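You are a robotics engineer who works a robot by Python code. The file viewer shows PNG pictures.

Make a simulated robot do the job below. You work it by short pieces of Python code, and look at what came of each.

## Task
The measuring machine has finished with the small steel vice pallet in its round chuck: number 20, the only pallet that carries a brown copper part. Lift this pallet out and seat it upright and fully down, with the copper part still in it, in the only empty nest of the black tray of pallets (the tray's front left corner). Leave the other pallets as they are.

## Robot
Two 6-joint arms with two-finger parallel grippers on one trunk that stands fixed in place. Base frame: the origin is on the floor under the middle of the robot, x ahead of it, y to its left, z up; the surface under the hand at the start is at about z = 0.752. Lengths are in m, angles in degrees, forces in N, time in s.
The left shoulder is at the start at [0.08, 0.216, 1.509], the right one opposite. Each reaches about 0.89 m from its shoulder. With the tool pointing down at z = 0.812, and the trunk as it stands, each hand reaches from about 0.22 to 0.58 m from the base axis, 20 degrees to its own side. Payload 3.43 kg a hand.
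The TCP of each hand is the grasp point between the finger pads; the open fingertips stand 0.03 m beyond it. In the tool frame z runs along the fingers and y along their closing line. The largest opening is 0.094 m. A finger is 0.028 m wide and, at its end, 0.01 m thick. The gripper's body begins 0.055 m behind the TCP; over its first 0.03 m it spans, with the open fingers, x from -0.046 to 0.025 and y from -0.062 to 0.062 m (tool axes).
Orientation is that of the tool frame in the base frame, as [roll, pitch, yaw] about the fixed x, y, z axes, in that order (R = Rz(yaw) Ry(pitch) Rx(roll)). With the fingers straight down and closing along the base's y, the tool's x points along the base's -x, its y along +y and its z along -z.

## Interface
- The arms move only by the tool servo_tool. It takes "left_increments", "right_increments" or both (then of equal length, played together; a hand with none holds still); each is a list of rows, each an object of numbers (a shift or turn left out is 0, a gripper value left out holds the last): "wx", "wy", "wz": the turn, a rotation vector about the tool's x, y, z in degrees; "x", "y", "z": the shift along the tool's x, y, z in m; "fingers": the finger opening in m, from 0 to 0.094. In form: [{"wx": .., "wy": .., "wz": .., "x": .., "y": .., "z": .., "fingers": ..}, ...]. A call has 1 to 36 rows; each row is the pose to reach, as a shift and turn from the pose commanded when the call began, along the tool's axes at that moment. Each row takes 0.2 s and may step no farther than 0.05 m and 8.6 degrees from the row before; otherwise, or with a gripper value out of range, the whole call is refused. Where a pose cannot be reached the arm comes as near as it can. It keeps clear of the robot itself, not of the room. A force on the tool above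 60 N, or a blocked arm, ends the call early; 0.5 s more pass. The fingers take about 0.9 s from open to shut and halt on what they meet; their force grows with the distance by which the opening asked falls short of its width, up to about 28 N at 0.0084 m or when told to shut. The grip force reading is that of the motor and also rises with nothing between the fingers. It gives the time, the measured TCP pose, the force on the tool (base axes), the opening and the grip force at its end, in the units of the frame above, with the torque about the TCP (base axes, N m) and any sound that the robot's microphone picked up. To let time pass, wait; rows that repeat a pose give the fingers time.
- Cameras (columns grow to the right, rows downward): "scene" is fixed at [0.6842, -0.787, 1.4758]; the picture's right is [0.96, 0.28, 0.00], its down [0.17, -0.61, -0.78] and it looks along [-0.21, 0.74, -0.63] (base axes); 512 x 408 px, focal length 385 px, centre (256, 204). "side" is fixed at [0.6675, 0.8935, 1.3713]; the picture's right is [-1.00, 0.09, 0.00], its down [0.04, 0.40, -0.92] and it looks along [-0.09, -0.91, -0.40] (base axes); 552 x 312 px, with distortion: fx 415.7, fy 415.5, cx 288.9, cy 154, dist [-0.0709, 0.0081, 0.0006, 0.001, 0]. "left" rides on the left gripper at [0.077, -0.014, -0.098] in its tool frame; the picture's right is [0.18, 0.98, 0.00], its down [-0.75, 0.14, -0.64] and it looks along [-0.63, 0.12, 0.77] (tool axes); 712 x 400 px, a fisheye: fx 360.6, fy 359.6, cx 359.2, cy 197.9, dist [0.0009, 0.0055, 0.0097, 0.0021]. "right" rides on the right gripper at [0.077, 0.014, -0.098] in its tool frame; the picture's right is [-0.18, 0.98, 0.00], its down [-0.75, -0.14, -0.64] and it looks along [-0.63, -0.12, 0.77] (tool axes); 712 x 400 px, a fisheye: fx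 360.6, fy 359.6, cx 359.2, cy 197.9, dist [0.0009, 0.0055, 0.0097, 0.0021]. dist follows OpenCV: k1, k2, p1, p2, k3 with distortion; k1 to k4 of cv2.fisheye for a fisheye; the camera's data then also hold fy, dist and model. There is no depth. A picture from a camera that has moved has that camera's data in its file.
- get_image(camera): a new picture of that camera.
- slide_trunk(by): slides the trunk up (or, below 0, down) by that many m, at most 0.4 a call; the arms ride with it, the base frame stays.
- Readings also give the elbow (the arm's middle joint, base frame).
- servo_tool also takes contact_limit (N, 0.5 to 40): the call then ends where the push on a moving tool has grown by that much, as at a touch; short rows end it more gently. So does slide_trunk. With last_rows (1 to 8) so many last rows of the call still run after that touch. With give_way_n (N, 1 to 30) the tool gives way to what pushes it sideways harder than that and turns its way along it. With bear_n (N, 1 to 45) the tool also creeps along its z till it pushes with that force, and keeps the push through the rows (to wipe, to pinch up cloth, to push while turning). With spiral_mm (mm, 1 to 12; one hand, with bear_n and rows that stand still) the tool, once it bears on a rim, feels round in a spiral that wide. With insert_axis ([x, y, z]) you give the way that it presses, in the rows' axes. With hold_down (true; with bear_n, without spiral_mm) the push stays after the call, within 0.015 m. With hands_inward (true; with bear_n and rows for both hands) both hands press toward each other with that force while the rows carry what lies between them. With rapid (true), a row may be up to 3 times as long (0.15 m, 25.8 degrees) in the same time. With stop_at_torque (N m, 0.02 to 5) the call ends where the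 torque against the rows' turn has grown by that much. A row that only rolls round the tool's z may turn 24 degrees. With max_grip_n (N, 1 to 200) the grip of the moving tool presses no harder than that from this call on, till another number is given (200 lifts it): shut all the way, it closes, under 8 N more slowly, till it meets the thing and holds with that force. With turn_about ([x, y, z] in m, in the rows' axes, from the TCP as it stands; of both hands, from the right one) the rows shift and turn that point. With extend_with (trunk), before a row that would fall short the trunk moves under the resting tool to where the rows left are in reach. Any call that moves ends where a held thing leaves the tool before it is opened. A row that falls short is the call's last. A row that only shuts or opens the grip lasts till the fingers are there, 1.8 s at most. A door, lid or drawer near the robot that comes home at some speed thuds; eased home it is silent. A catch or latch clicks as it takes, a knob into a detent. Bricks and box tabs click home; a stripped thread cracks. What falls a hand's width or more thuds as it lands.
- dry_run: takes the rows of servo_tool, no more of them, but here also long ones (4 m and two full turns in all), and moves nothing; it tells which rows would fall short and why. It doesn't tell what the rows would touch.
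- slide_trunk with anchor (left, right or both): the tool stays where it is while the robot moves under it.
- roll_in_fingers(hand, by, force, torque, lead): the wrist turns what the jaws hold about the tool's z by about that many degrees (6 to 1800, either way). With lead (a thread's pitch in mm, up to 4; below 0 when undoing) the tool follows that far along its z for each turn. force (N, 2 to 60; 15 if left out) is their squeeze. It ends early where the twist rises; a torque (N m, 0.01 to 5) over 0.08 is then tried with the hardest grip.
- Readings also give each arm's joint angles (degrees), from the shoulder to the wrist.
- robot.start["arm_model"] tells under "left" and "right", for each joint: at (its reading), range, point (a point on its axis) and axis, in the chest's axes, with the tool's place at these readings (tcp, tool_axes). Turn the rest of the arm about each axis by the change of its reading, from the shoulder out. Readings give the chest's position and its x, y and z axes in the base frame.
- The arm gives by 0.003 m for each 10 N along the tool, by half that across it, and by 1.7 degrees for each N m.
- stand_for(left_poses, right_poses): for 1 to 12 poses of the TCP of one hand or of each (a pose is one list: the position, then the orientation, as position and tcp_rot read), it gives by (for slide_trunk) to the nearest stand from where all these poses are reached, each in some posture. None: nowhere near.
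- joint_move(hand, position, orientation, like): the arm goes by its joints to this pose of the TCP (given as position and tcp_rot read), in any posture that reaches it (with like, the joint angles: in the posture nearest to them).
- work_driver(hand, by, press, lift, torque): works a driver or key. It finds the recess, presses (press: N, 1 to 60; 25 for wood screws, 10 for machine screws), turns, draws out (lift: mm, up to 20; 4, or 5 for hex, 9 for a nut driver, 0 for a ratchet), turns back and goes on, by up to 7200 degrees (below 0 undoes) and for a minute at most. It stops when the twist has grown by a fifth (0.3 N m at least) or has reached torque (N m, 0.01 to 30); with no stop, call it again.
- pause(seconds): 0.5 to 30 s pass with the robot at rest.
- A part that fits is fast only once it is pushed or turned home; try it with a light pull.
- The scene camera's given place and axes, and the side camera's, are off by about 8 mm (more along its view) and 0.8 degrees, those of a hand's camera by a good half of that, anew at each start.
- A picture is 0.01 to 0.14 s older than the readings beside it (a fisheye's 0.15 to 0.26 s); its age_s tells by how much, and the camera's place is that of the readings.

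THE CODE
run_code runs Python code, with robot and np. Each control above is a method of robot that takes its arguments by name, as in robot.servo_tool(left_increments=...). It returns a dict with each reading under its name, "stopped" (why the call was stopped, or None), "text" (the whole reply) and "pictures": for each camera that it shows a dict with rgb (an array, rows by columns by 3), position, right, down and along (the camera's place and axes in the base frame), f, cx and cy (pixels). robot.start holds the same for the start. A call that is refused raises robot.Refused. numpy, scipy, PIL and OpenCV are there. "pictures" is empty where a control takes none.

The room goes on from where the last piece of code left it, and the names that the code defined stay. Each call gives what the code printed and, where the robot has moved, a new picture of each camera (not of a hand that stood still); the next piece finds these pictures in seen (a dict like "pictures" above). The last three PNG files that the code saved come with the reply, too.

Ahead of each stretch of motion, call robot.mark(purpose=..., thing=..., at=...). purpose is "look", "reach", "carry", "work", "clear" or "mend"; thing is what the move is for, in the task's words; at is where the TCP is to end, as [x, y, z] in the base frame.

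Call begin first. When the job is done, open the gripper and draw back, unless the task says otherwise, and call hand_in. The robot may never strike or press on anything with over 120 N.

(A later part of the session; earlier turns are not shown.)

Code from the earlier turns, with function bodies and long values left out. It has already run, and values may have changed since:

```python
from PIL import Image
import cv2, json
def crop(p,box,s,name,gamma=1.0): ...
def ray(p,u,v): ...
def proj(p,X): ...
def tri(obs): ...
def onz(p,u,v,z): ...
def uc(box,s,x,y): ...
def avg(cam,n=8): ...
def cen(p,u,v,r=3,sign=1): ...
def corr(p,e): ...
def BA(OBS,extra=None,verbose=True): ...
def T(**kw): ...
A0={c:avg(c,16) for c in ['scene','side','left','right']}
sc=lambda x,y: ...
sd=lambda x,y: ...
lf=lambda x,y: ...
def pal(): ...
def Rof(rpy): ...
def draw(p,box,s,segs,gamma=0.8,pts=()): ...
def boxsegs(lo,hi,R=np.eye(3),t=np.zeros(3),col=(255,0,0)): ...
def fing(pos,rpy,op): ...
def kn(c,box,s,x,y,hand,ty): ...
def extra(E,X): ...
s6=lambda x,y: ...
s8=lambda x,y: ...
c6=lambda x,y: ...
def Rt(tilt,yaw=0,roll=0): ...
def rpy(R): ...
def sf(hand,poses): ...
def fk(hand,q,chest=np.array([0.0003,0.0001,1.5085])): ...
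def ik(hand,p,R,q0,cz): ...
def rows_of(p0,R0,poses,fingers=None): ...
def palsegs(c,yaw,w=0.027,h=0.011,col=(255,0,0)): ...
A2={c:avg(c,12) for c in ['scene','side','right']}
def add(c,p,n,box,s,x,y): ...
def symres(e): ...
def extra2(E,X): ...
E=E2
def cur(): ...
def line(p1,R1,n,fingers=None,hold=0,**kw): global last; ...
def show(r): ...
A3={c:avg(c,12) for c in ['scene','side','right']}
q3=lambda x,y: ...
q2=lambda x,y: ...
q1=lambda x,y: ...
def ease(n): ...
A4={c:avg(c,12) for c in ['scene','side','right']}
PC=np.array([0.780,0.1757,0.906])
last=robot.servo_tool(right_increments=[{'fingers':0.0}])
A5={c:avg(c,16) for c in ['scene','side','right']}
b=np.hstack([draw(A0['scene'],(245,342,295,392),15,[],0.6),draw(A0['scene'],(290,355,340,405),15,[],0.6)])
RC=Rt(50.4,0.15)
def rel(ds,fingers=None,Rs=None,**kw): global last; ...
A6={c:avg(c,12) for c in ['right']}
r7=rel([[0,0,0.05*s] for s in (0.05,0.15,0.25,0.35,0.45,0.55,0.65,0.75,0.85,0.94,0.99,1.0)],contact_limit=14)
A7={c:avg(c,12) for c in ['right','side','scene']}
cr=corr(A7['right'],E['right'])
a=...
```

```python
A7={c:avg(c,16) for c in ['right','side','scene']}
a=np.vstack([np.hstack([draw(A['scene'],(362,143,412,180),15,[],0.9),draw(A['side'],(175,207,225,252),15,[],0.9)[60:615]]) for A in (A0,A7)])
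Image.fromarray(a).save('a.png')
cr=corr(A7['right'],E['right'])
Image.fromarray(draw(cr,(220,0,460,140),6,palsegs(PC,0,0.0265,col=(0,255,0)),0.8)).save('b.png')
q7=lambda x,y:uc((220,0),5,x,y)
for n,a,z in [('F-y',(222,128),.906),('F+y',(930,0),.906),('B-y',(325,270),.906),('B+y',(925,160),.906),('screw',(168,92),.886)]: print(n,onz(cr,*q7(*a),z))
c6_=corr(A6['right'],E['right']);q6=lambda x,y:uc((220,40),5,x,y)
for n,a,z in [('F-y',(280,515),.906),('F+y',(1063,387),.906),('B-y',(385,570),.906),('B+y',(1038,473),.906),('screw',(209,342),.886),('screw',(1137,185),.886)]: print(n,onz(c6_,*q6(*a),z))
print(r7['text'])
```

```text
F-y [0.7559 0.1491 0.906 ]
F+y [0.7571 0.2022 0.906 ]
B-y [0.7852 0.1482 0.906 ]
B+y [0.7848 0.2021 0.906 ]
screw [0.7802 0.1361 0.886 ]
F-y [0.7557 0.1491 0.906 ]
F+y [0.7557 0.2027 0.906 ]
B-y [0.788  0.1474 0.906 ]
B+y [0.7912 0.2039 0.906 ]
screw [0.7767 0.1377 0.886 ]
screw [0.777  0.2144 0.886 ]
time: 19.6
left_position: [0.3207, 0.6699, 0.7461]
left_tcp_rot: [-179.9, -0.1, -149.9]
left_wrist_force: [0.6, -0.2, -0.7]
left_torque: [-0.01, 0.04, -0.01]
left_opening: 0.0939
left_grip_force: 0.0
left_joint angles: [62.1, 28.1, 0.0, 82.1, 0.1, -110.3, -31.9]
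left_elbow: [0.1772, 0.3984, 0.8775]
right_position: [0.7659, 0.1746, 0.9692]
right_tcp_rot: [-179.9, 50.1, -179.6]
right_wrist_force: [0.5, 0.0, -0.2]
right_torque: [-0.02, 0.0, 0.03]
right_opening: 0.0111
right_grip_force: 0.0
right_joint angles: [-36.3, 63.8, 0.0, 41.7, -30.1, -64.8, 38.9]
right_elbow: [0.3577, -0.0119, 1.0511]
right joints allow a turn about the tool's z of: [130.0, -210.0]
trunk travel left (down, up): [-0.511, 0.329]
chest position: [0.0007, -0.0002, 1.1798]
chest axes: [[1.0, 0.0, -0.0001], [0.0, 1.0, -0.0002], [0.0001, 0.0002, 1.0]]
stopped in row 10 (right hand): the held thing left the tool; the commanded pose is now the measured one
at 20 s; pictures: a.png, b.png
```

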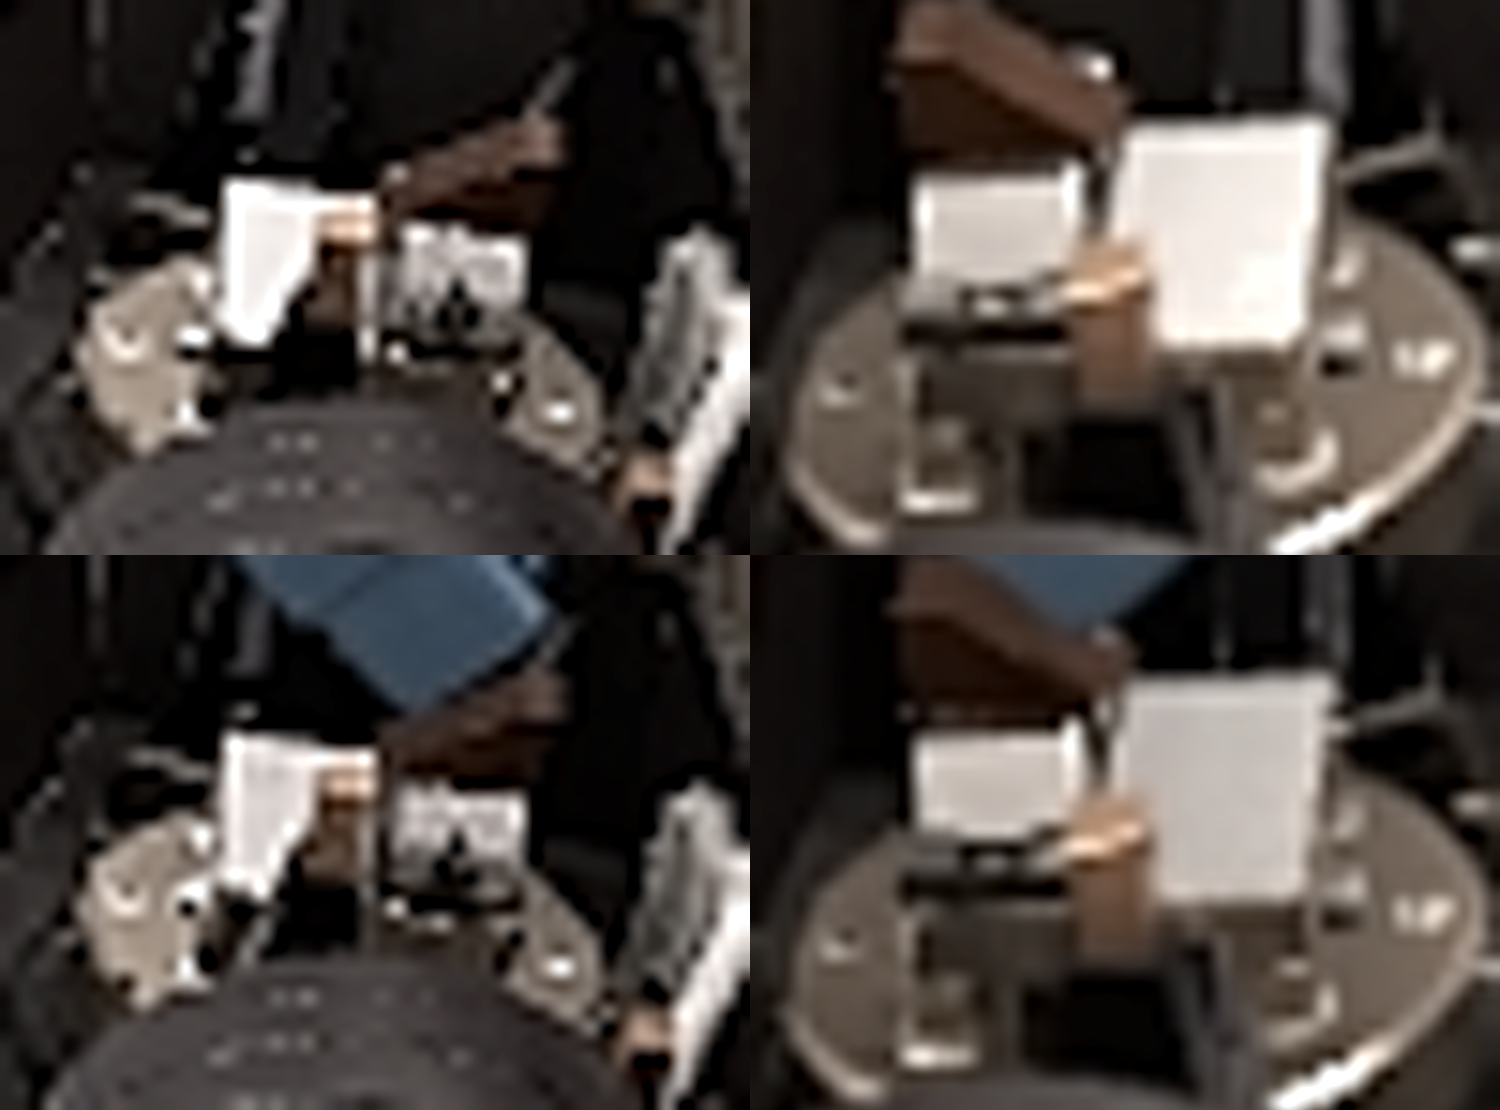

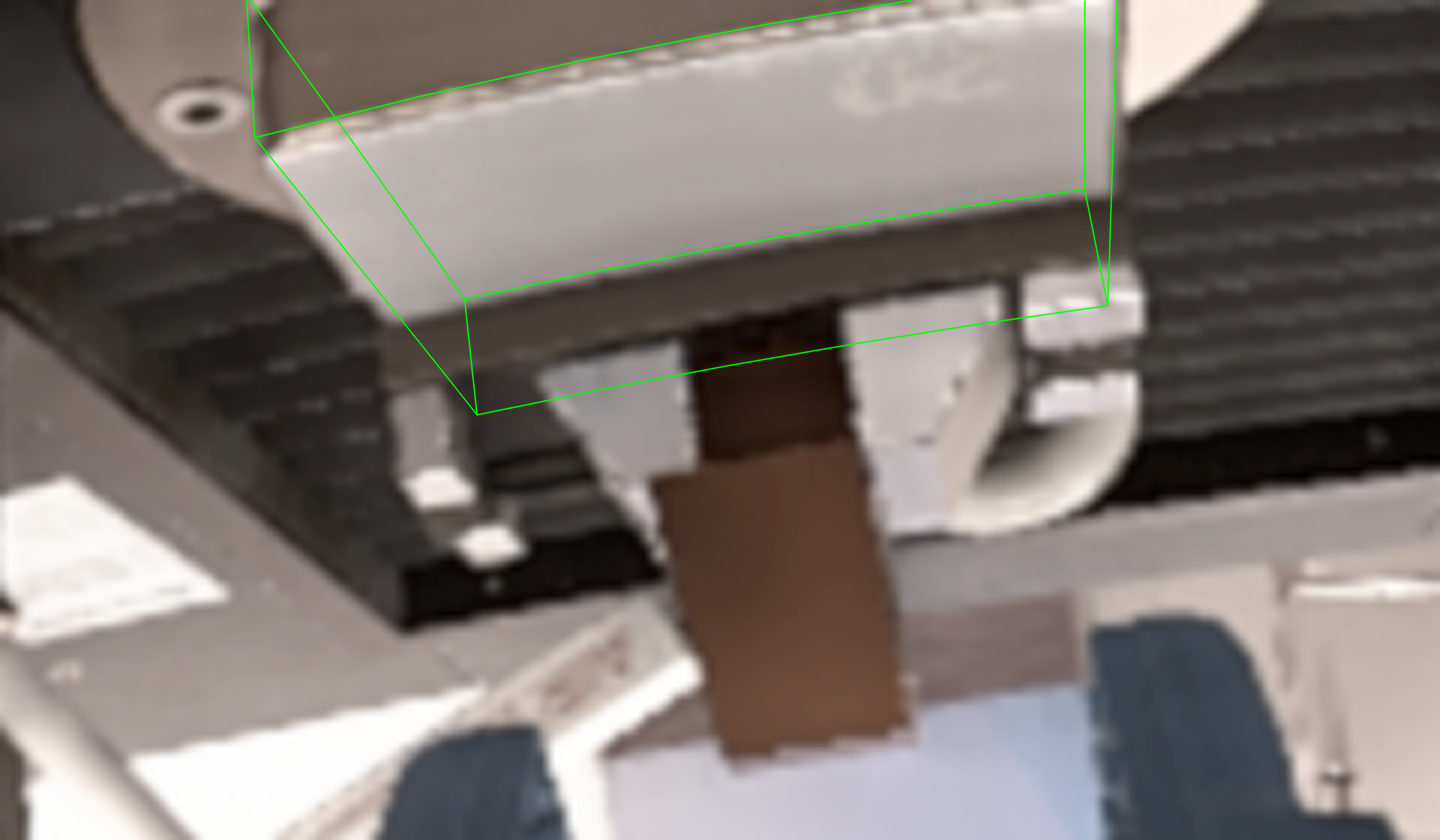

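```python
def z(p,box,s,g=0.6):
    x0,y0,x1,y1=box
    c=cv2.resize(p['rgb'][y0:y1,x0:x1],None,fx=s,fy=s,interpolation=cv2.INTER_LANCZOS4)
    return (255*(c/255.)**g).astype(np.uint8)
Image.fromarray(np.hstack([z(A7['right'],(270,40,330,105),12),z(A7['right'],(370,20,430,85),12)])).save('a.png')
Image.fromarray(np.vstack([np.hstack([z(A['right'],(270,y,330,y+55),12),z(A['right'],(395,y-20,455,y+35),12)]) for A,y in ((A6,140),(A4,148))])).save('b.png')
Image.fromarray(np.vstack([np.hstack([z(A3['right'],(300,90,350,135),14),z(A3['right'],(380,70,430,115),14)]),np.hstack([z(A2['right'],(310,35,360,80),14),z(A2['right'],(360,25,410,70),14)])])).save('c.png')
```

```text
at 20 s; pictures: a.png, b.png, c.png
```

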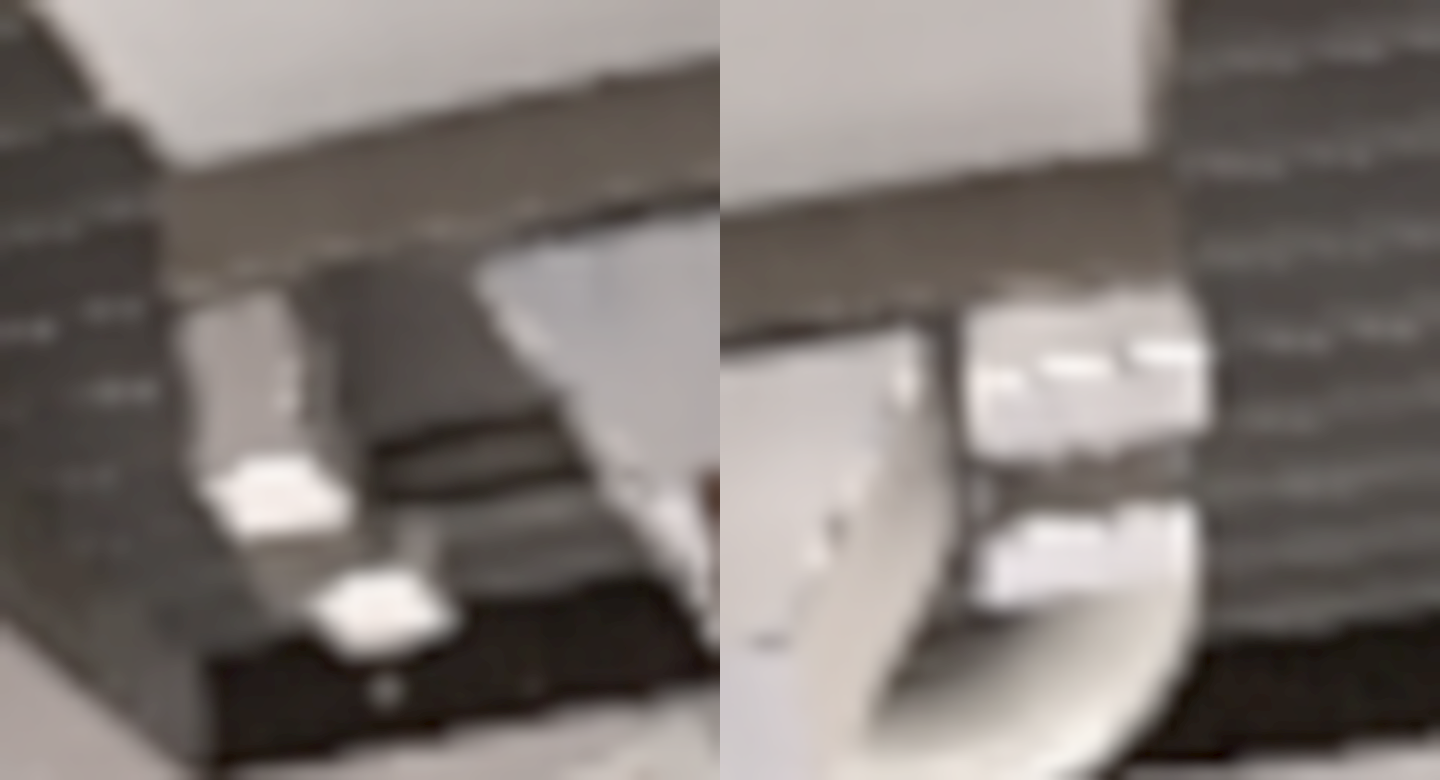

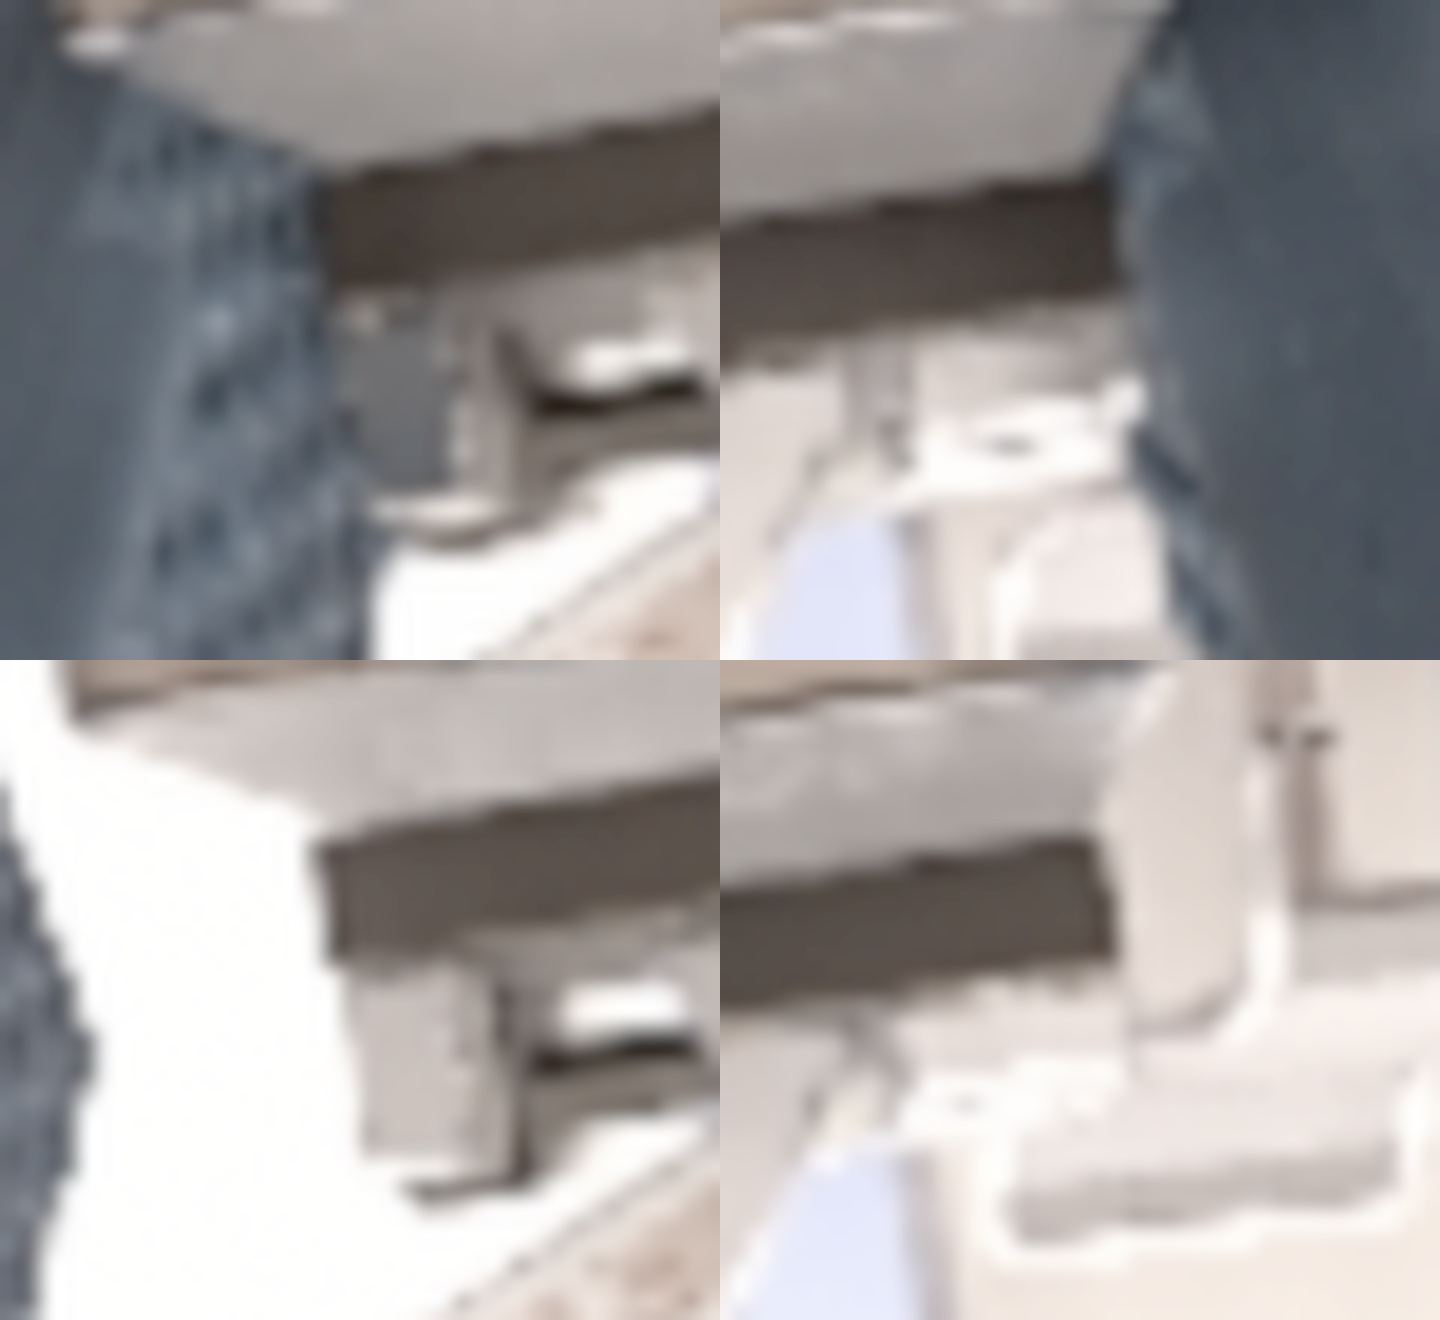

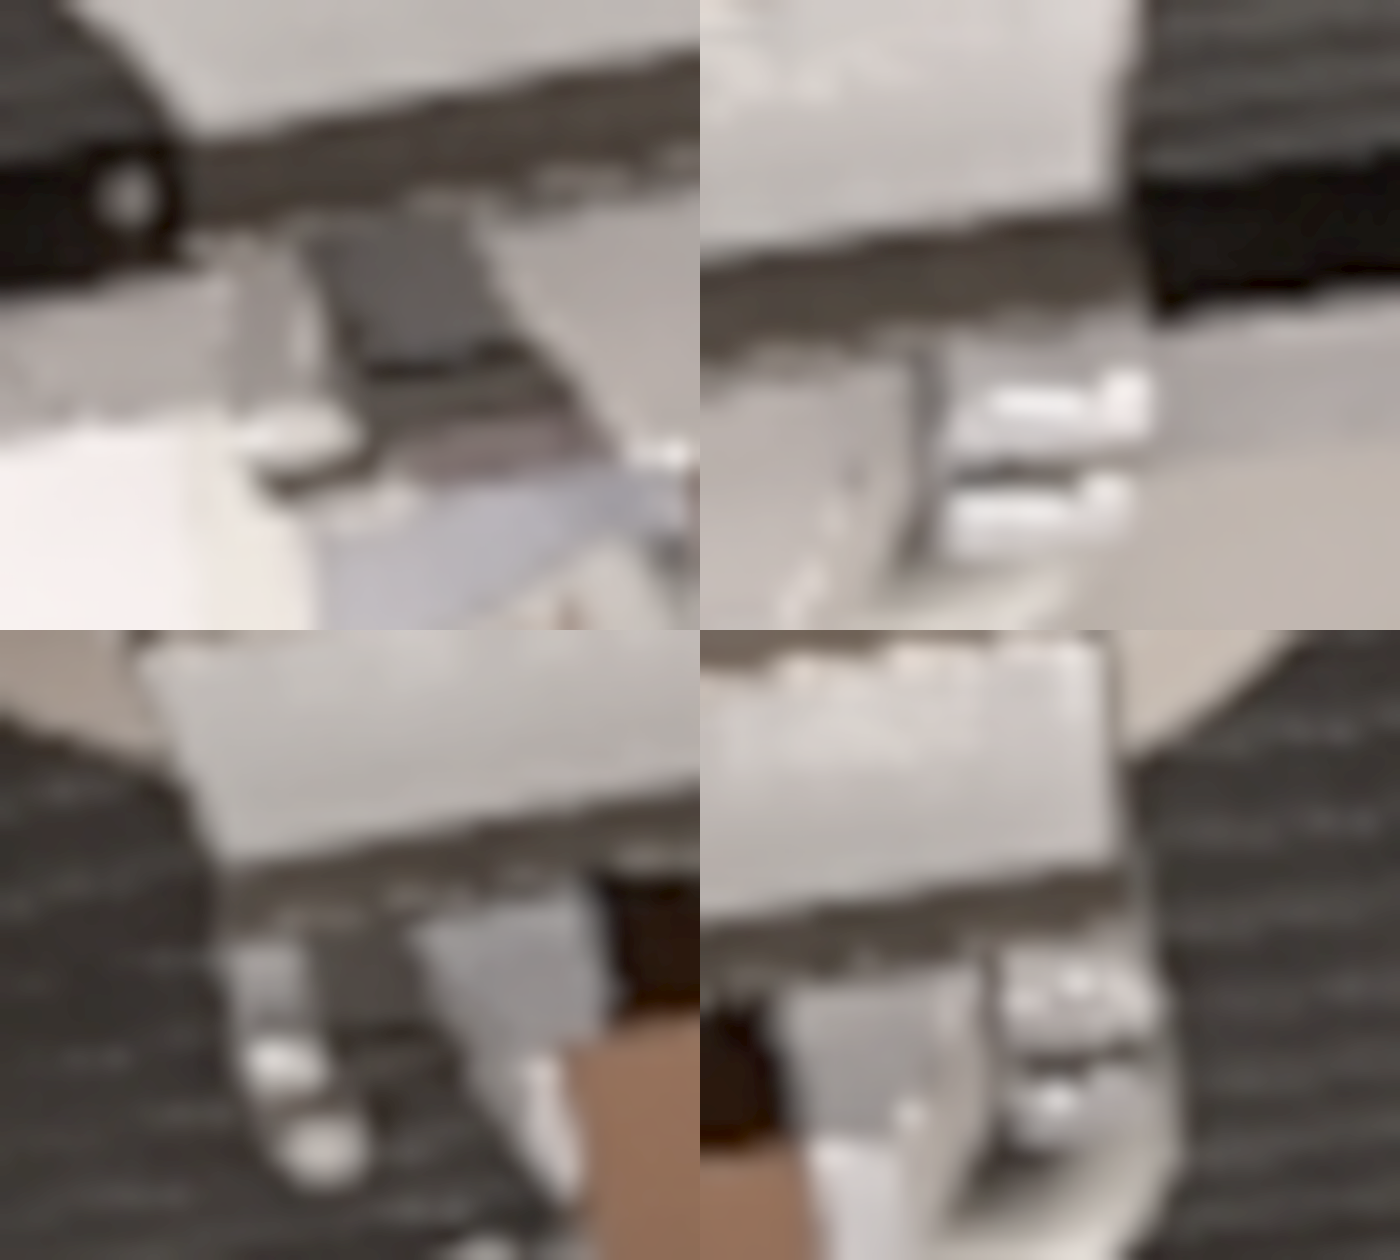

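```python
RC=Rt(50.2,0.25)
robot.mark(purpose='mend',thing='pallet 20: grip it anew after it slipped',at=[0.7715,0.1745,0.9235])
d=np.array([0.0052,0,-0.0457]);ss=ease(7)
r8=rel([[0,0,0]]+[d*s for s in ss],fingers=0.072)
A8={c:avg(c,12) for c in ['right']}
cr=corr(A8['right'],E['right'])
Image.fromarray(draw(cr,(220,40,520,240),5,[],0.7)).save('a.png')
```

```text
stopped: None
time: 22.3
right_position: [0.7714, 0.1745, 0.925]
right_tcp_rot: [-179.6, 50.0, -179.5]
right_wrist_force: [0.0, 0.6, -0.7]
right_torque: [-0.01, -0.01, 0.01]
right_opening: 0.0719
right_grip_force: 0.1
right_joint angles: [-36.1, 63.9, 0.0, 33.4, -32.3, -57.7, 43.5]
right_elbow: [0.3544, -0.014, 1.0523]
right joints allow a turn about the tool's z of: [120.0, -210.0]
trunk travel left (down, up): [-0.511, 0.329]
chest position: [0.0008, -0.0002, 1.1798]
at 22 s; pictures: scene, right, side, a.png
```

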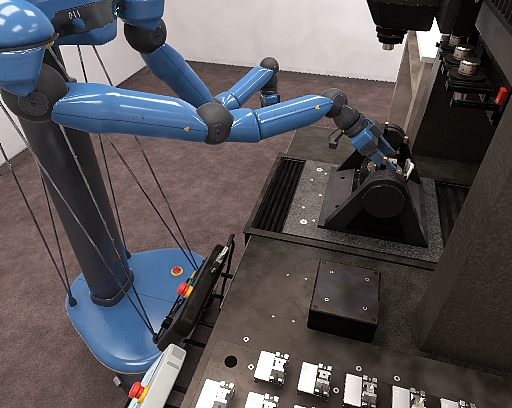

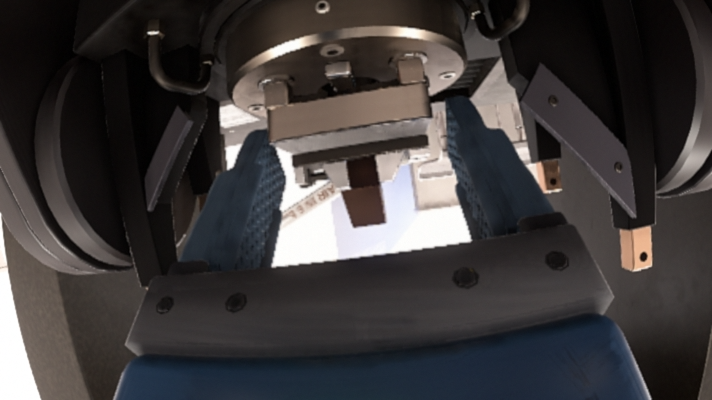

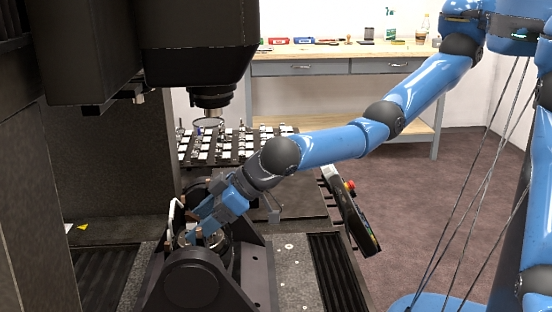

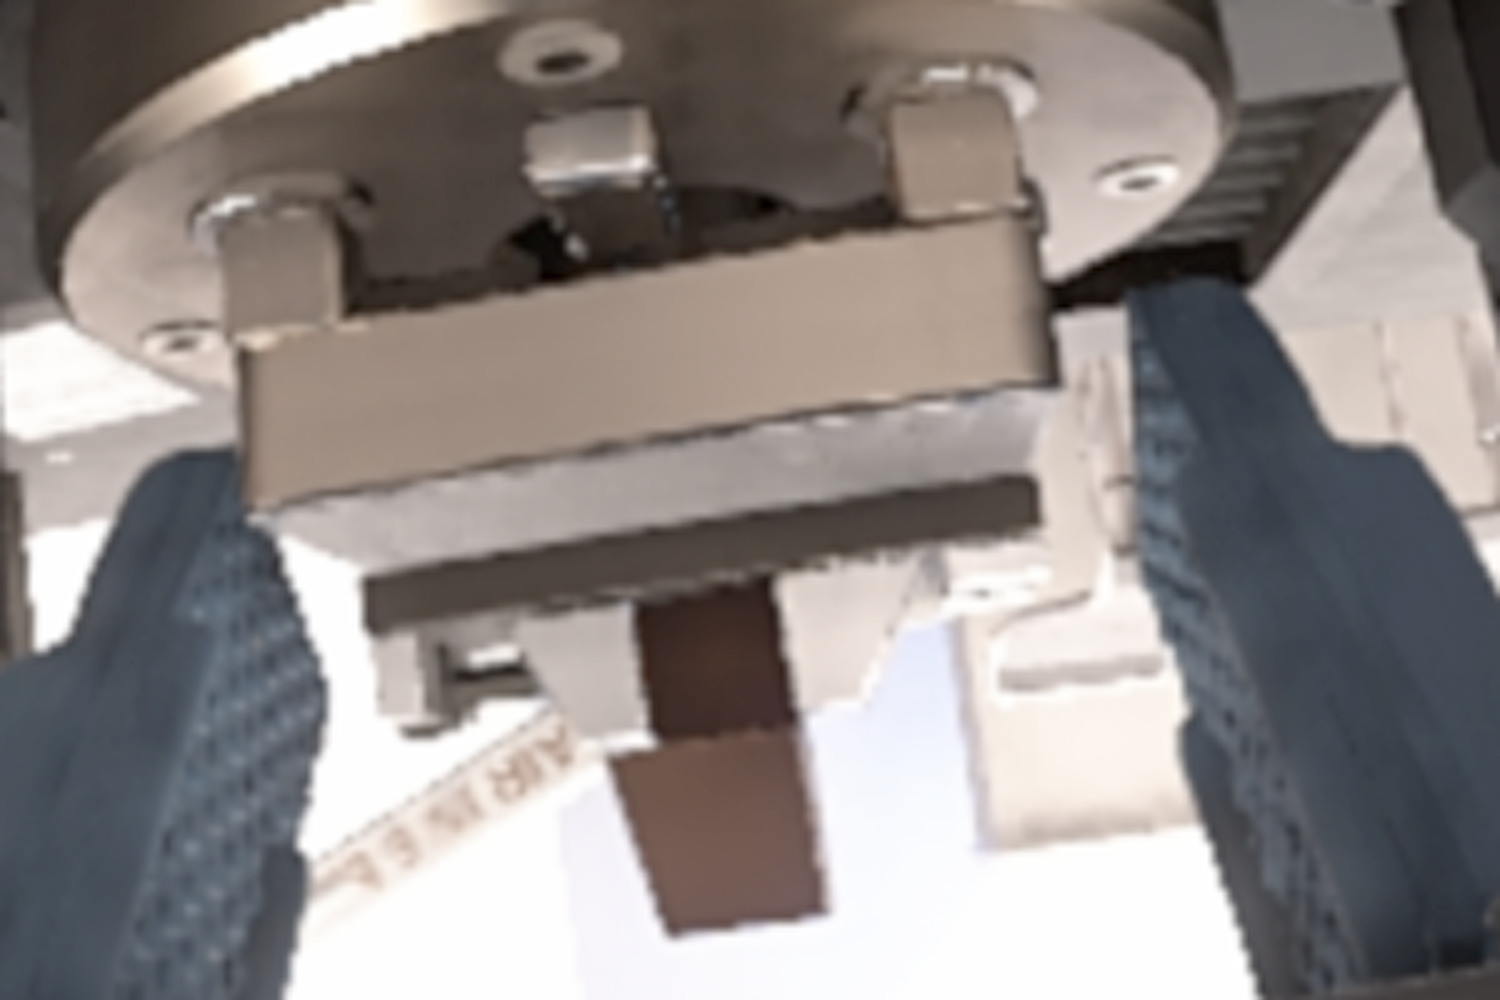

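```python
d=[0,-0.0008,-0.001]
r9=rel([d,d],fingers=[0.072,0.0])
A9={c:avg(c,12) for c in ['right']}
if 0.050<r9['right_opening']<0.057:
    robot.mark(purpose='carry',thing='pallet 20 with the copper part, out of the chuck',at=[0.7715,0.174,0.975])
    r10=rel([[0,0,h] for h in (0.002,0.005,0.0075,0.008,0.008)],contact_limit=12)
    A10={c:avg(c,12) for c in ['right','side','scene']}
    Image.fromarray(np.vstack([draw(A['right'],(220,30,520,190),5,[],0.7) for A in (A9,A10)])).save('a.png')
```

```text
stopped: None
time: 24.2
right_position: [0.7719, 0.1733, 0.9236]
right_tcp_rot: [-179.9, 50.0, -179.7]
right_wrist_force: [-1.1, 0.1, 0.3]
right_torque: [0.06, 0.02, -0.03]
right_opening: 0.0551
right_grip_force: 27.3
right_joint angles: [-36.0, 63.4, 0.0, 34.3, -32.0, -58.0, 43.2]
right_elbow: [0.3532, -0.014, 1.0473]
right joints allow a turn about the tool's z of: [130.0, -210.0]
trunk travel left (down, up): [-0.511, 0.329]
chest position: [0.0013, -0.0, 1.1798]
stopped: None
time: 25.3
right_position: [0.7727, 0.173, 0.9312]
right_tcp_rot: [-179.9, 49.9, -179.7]
right_wrist_force: [-0.3, 0.7, -4.5]
right_torque: [0.01, 0.07, 0.02]
right_opening: 0.0551
right_grip_force: 27.6
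right_joint angles: [-36.0, 63.5, 0.0, 35.4, -31.5, -59.2, 42.3]
right_elbow: [0.354, -0.0151, 1.0524]
right joints allow a turn about the tool's z of: [130.0, -210.0]
trunk travel left (down, up): [-0.511, 0.329]
chest position: [0.0006, 0.0009, 1.1781]
at 25 s; pictures: scene, right, side, a.png
```

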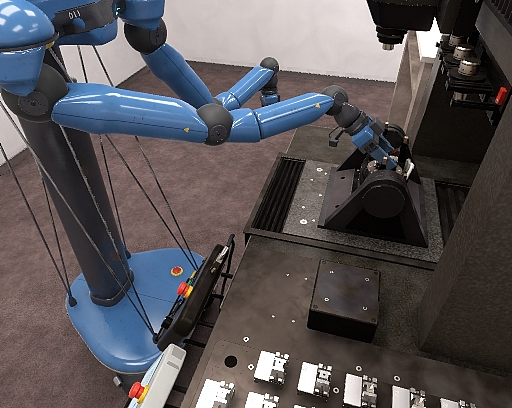

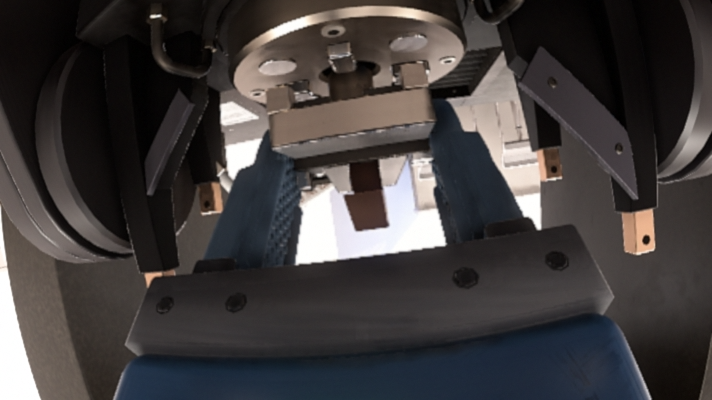

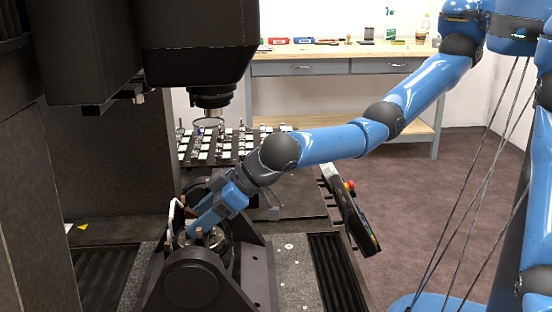

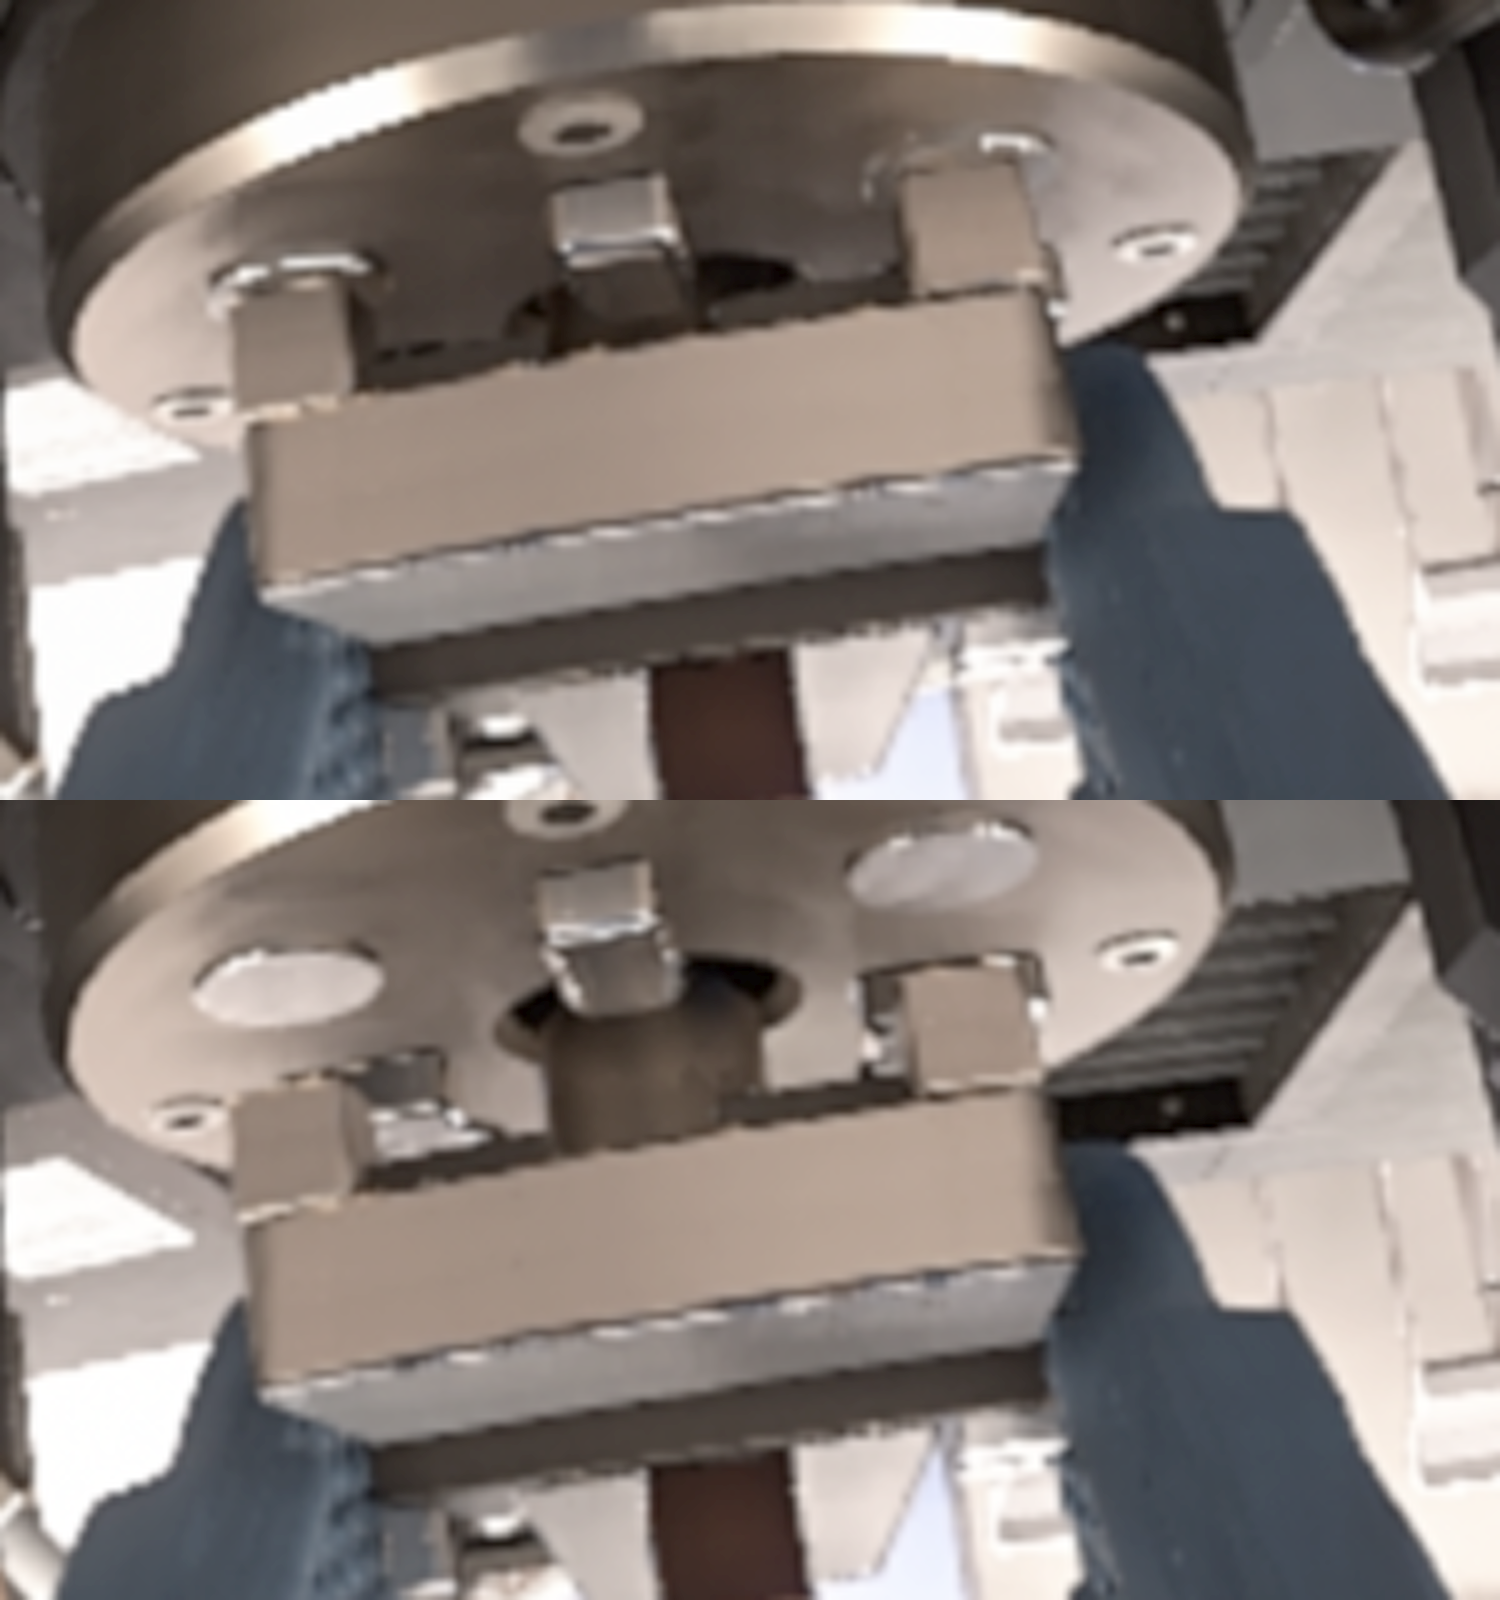

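```python
def slip(A,B):
    out=[]
    for (x0,y0,x1,y1) in [(285,112,345,150),(365,100,425,135),(335,160,400,200)]:
        a=cv2.cvtColor(A['right']['rgb'],cv2.COLOR_RGB2GRAY).astype(np.float32);b=cv2.cvtColor(B['right']['rgb'],cv2.COLOR_RGB2GRAY).astype(np.float32)
        f=lambda g:cv2.resize(np.hypot(cv2.Sobel(g,-1,1,0),cv2.Sobel(g,-1,0,1)),None,fx=4,fy=4,interpolation=cv2.INTER_CUBIC)
        a,b=f(a),f(b);m=12
        r=cv2.matchTemplate(b[4*(y0-m):4*(y1+m),4*(x0-m):4*(x1+m)],a[4*y0:4*y1,4*x0:4*x1],cv2.TM_CCOEFF_NORMED)
        _,mx,_,l=cv2.minMaxLoc(r);out.append((l[0]/4-m,l[1]/4-m,round(mx,2)))
    return out
print(slip(A9,A10))
r11=rel([[0,0,h] for h in (0.002,0.006,0.010,0.0118,0.012)],contact_limit=5)
A11={c:avg(c,12) for c in ['right','side','scene']}
print(slip(A9,A11))
Image.fromarray(draw(A11['right'],(220,0,520,240),5,[],0.7)).save('a.png')
```

```text
[(0.0, 0.0, 0.9), (-0.25, 0.0, 0.89), (0.0, 0.0, 0.98)]
stopped: None
time: 26.5
right_position: [0.7723, 0.1735, 0.9436]
right_tcp_rot: [-179.8, 49.9, -179.7]
right_wrist_force: [-0.5, -0.7, -3.6]
right_torque: [0.0, 0.08, 0.0]
right_opening: 0.0551
right_grip_force: 27.9
right_joint angles: [-36.0, 64.0, 0.0, 36.8, -31.0, -60.7, 41.3]
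right_elbow: [0.3586, -0.0142, 1.0538]
right joints allow a turn about the tool's z of: [130.0, -210.0]
trunk travel left (down, up): [-0.511, 0.329]
chest position: [0.0006, 0.0009, 1.1781]
[(-0.25, 0.0, 0.92), (-0.75, 0.0, 0.91), (0.0, 0.0, 0.98)]
at 27 s; pictures: scene, right, side, a.png
```

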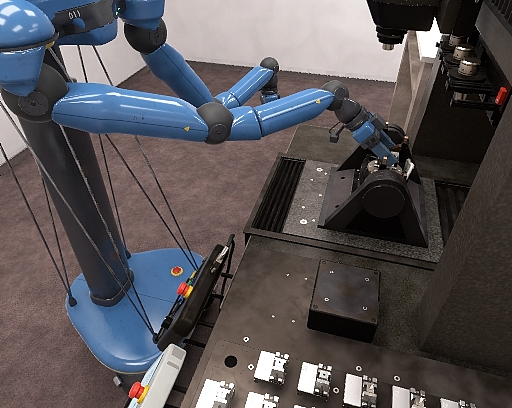

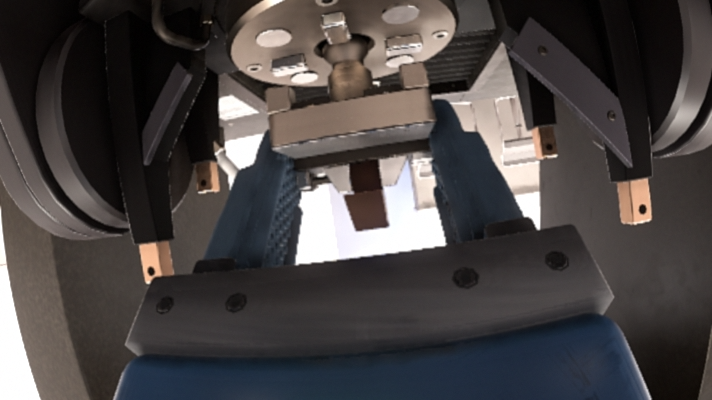

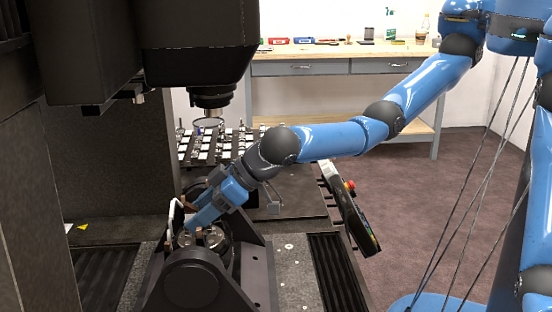

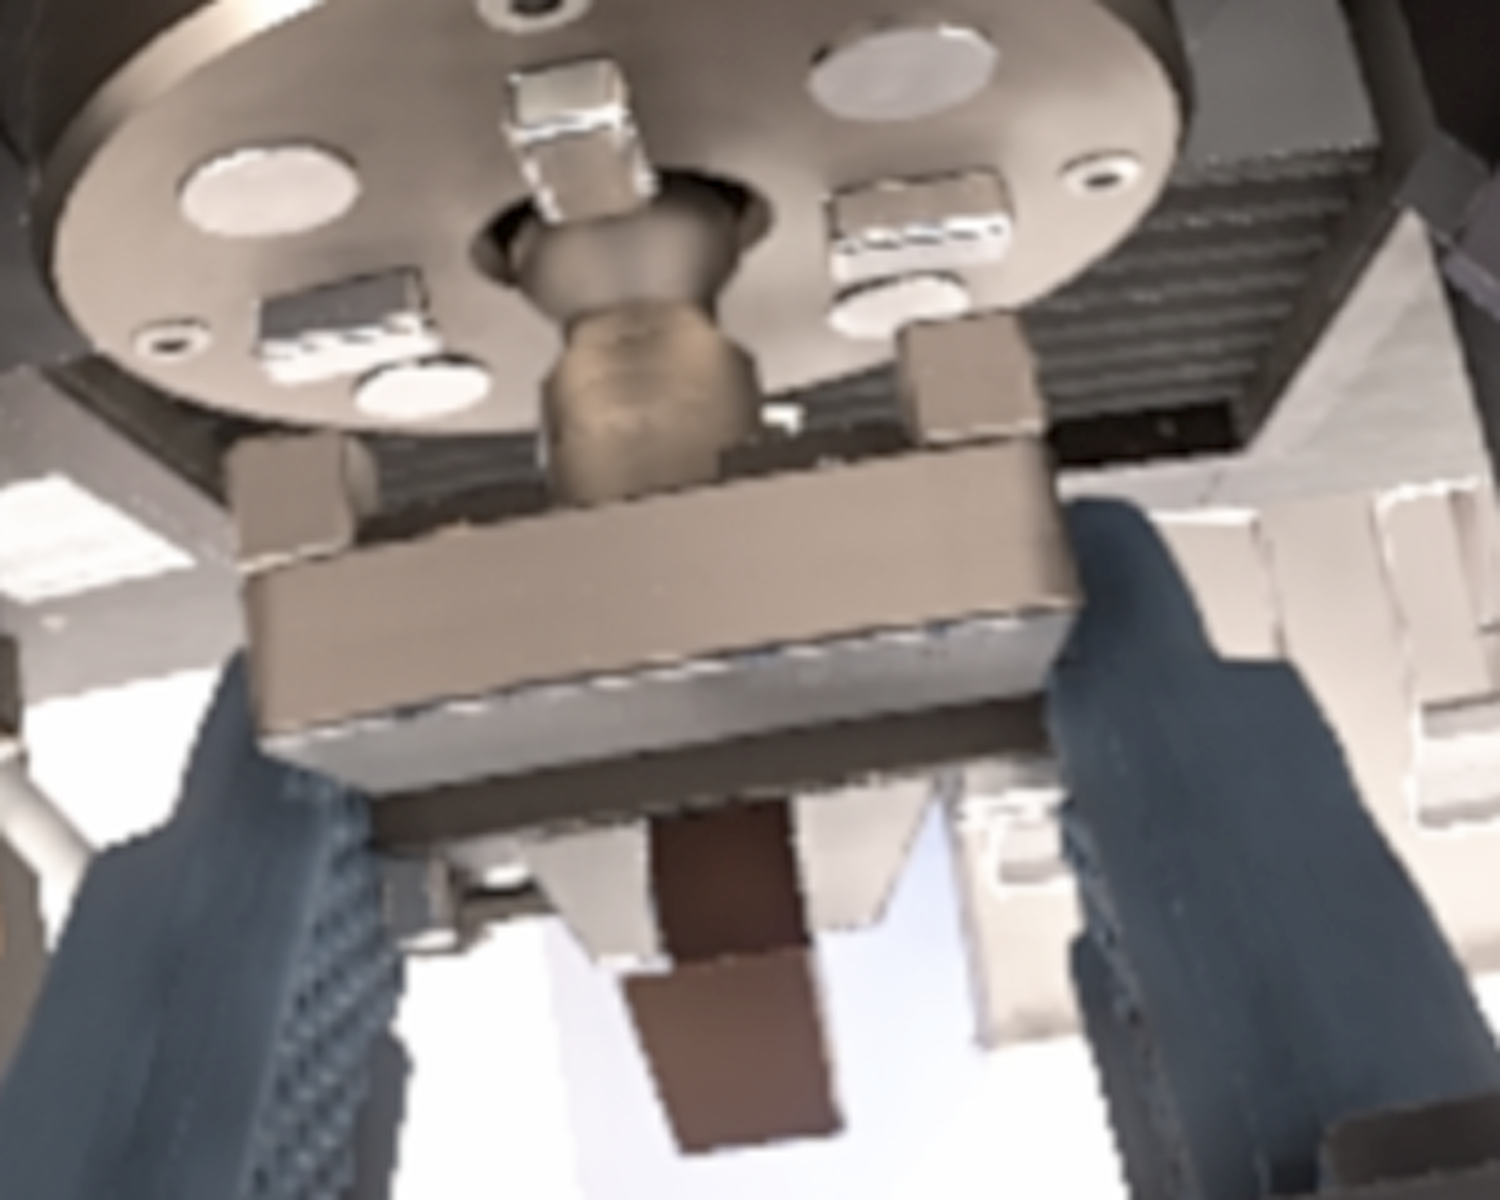

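```python
r12=rel([[0,0,h] for h in (0.002,0.006,0.010,0.014,0.0165,0.017)],contact_limit=5)
A12={c:avg(c,12) for c in ['right','side','scene']}
print(slip(A9,A12))
Image.fromarray(draw(A12['right'],(220,0,520,240),5,[],0.7)).save('a.png')
a=np.hstack([draw(A12['scene'],(355,110,425,180),10,[]),draw(A12['side'],(167,180,237,250),10,[])])
Image.fromarray(a).save('b.png')
```

```text
stopped: None
time: 28.2
right_position: [0.7717, 0.1747, 0.9599]
right_tcp_rot: [-179.9, 49.9, -179.7]
right_wrist_force: [0.2, 0.4, -4.2]
right_torque: [-0.02, 0.02, -0.01]
right_opening: 0.0551
right_grip_force: 28.8
right_joint angles: [-36.0, 64.5, 0.0, 38.8, -30.3, -62.9, 39.8]
right_elbow: [0.3577, -0.013, 1.0583]
right joints allow a turn about the tool's z of: [130.0, -210.0]
trunk travel left (down, up): [-0.511, 0.329]
chest position: [0.0006, 0.0008, 1.1781]
[(-0.25, 0.0, 0.92), (-1.0, 0.0, 0.91), (0.0, 0.0, 0.97)]
at 28 s; pictures: scene, right, side, a.png, b.png
```

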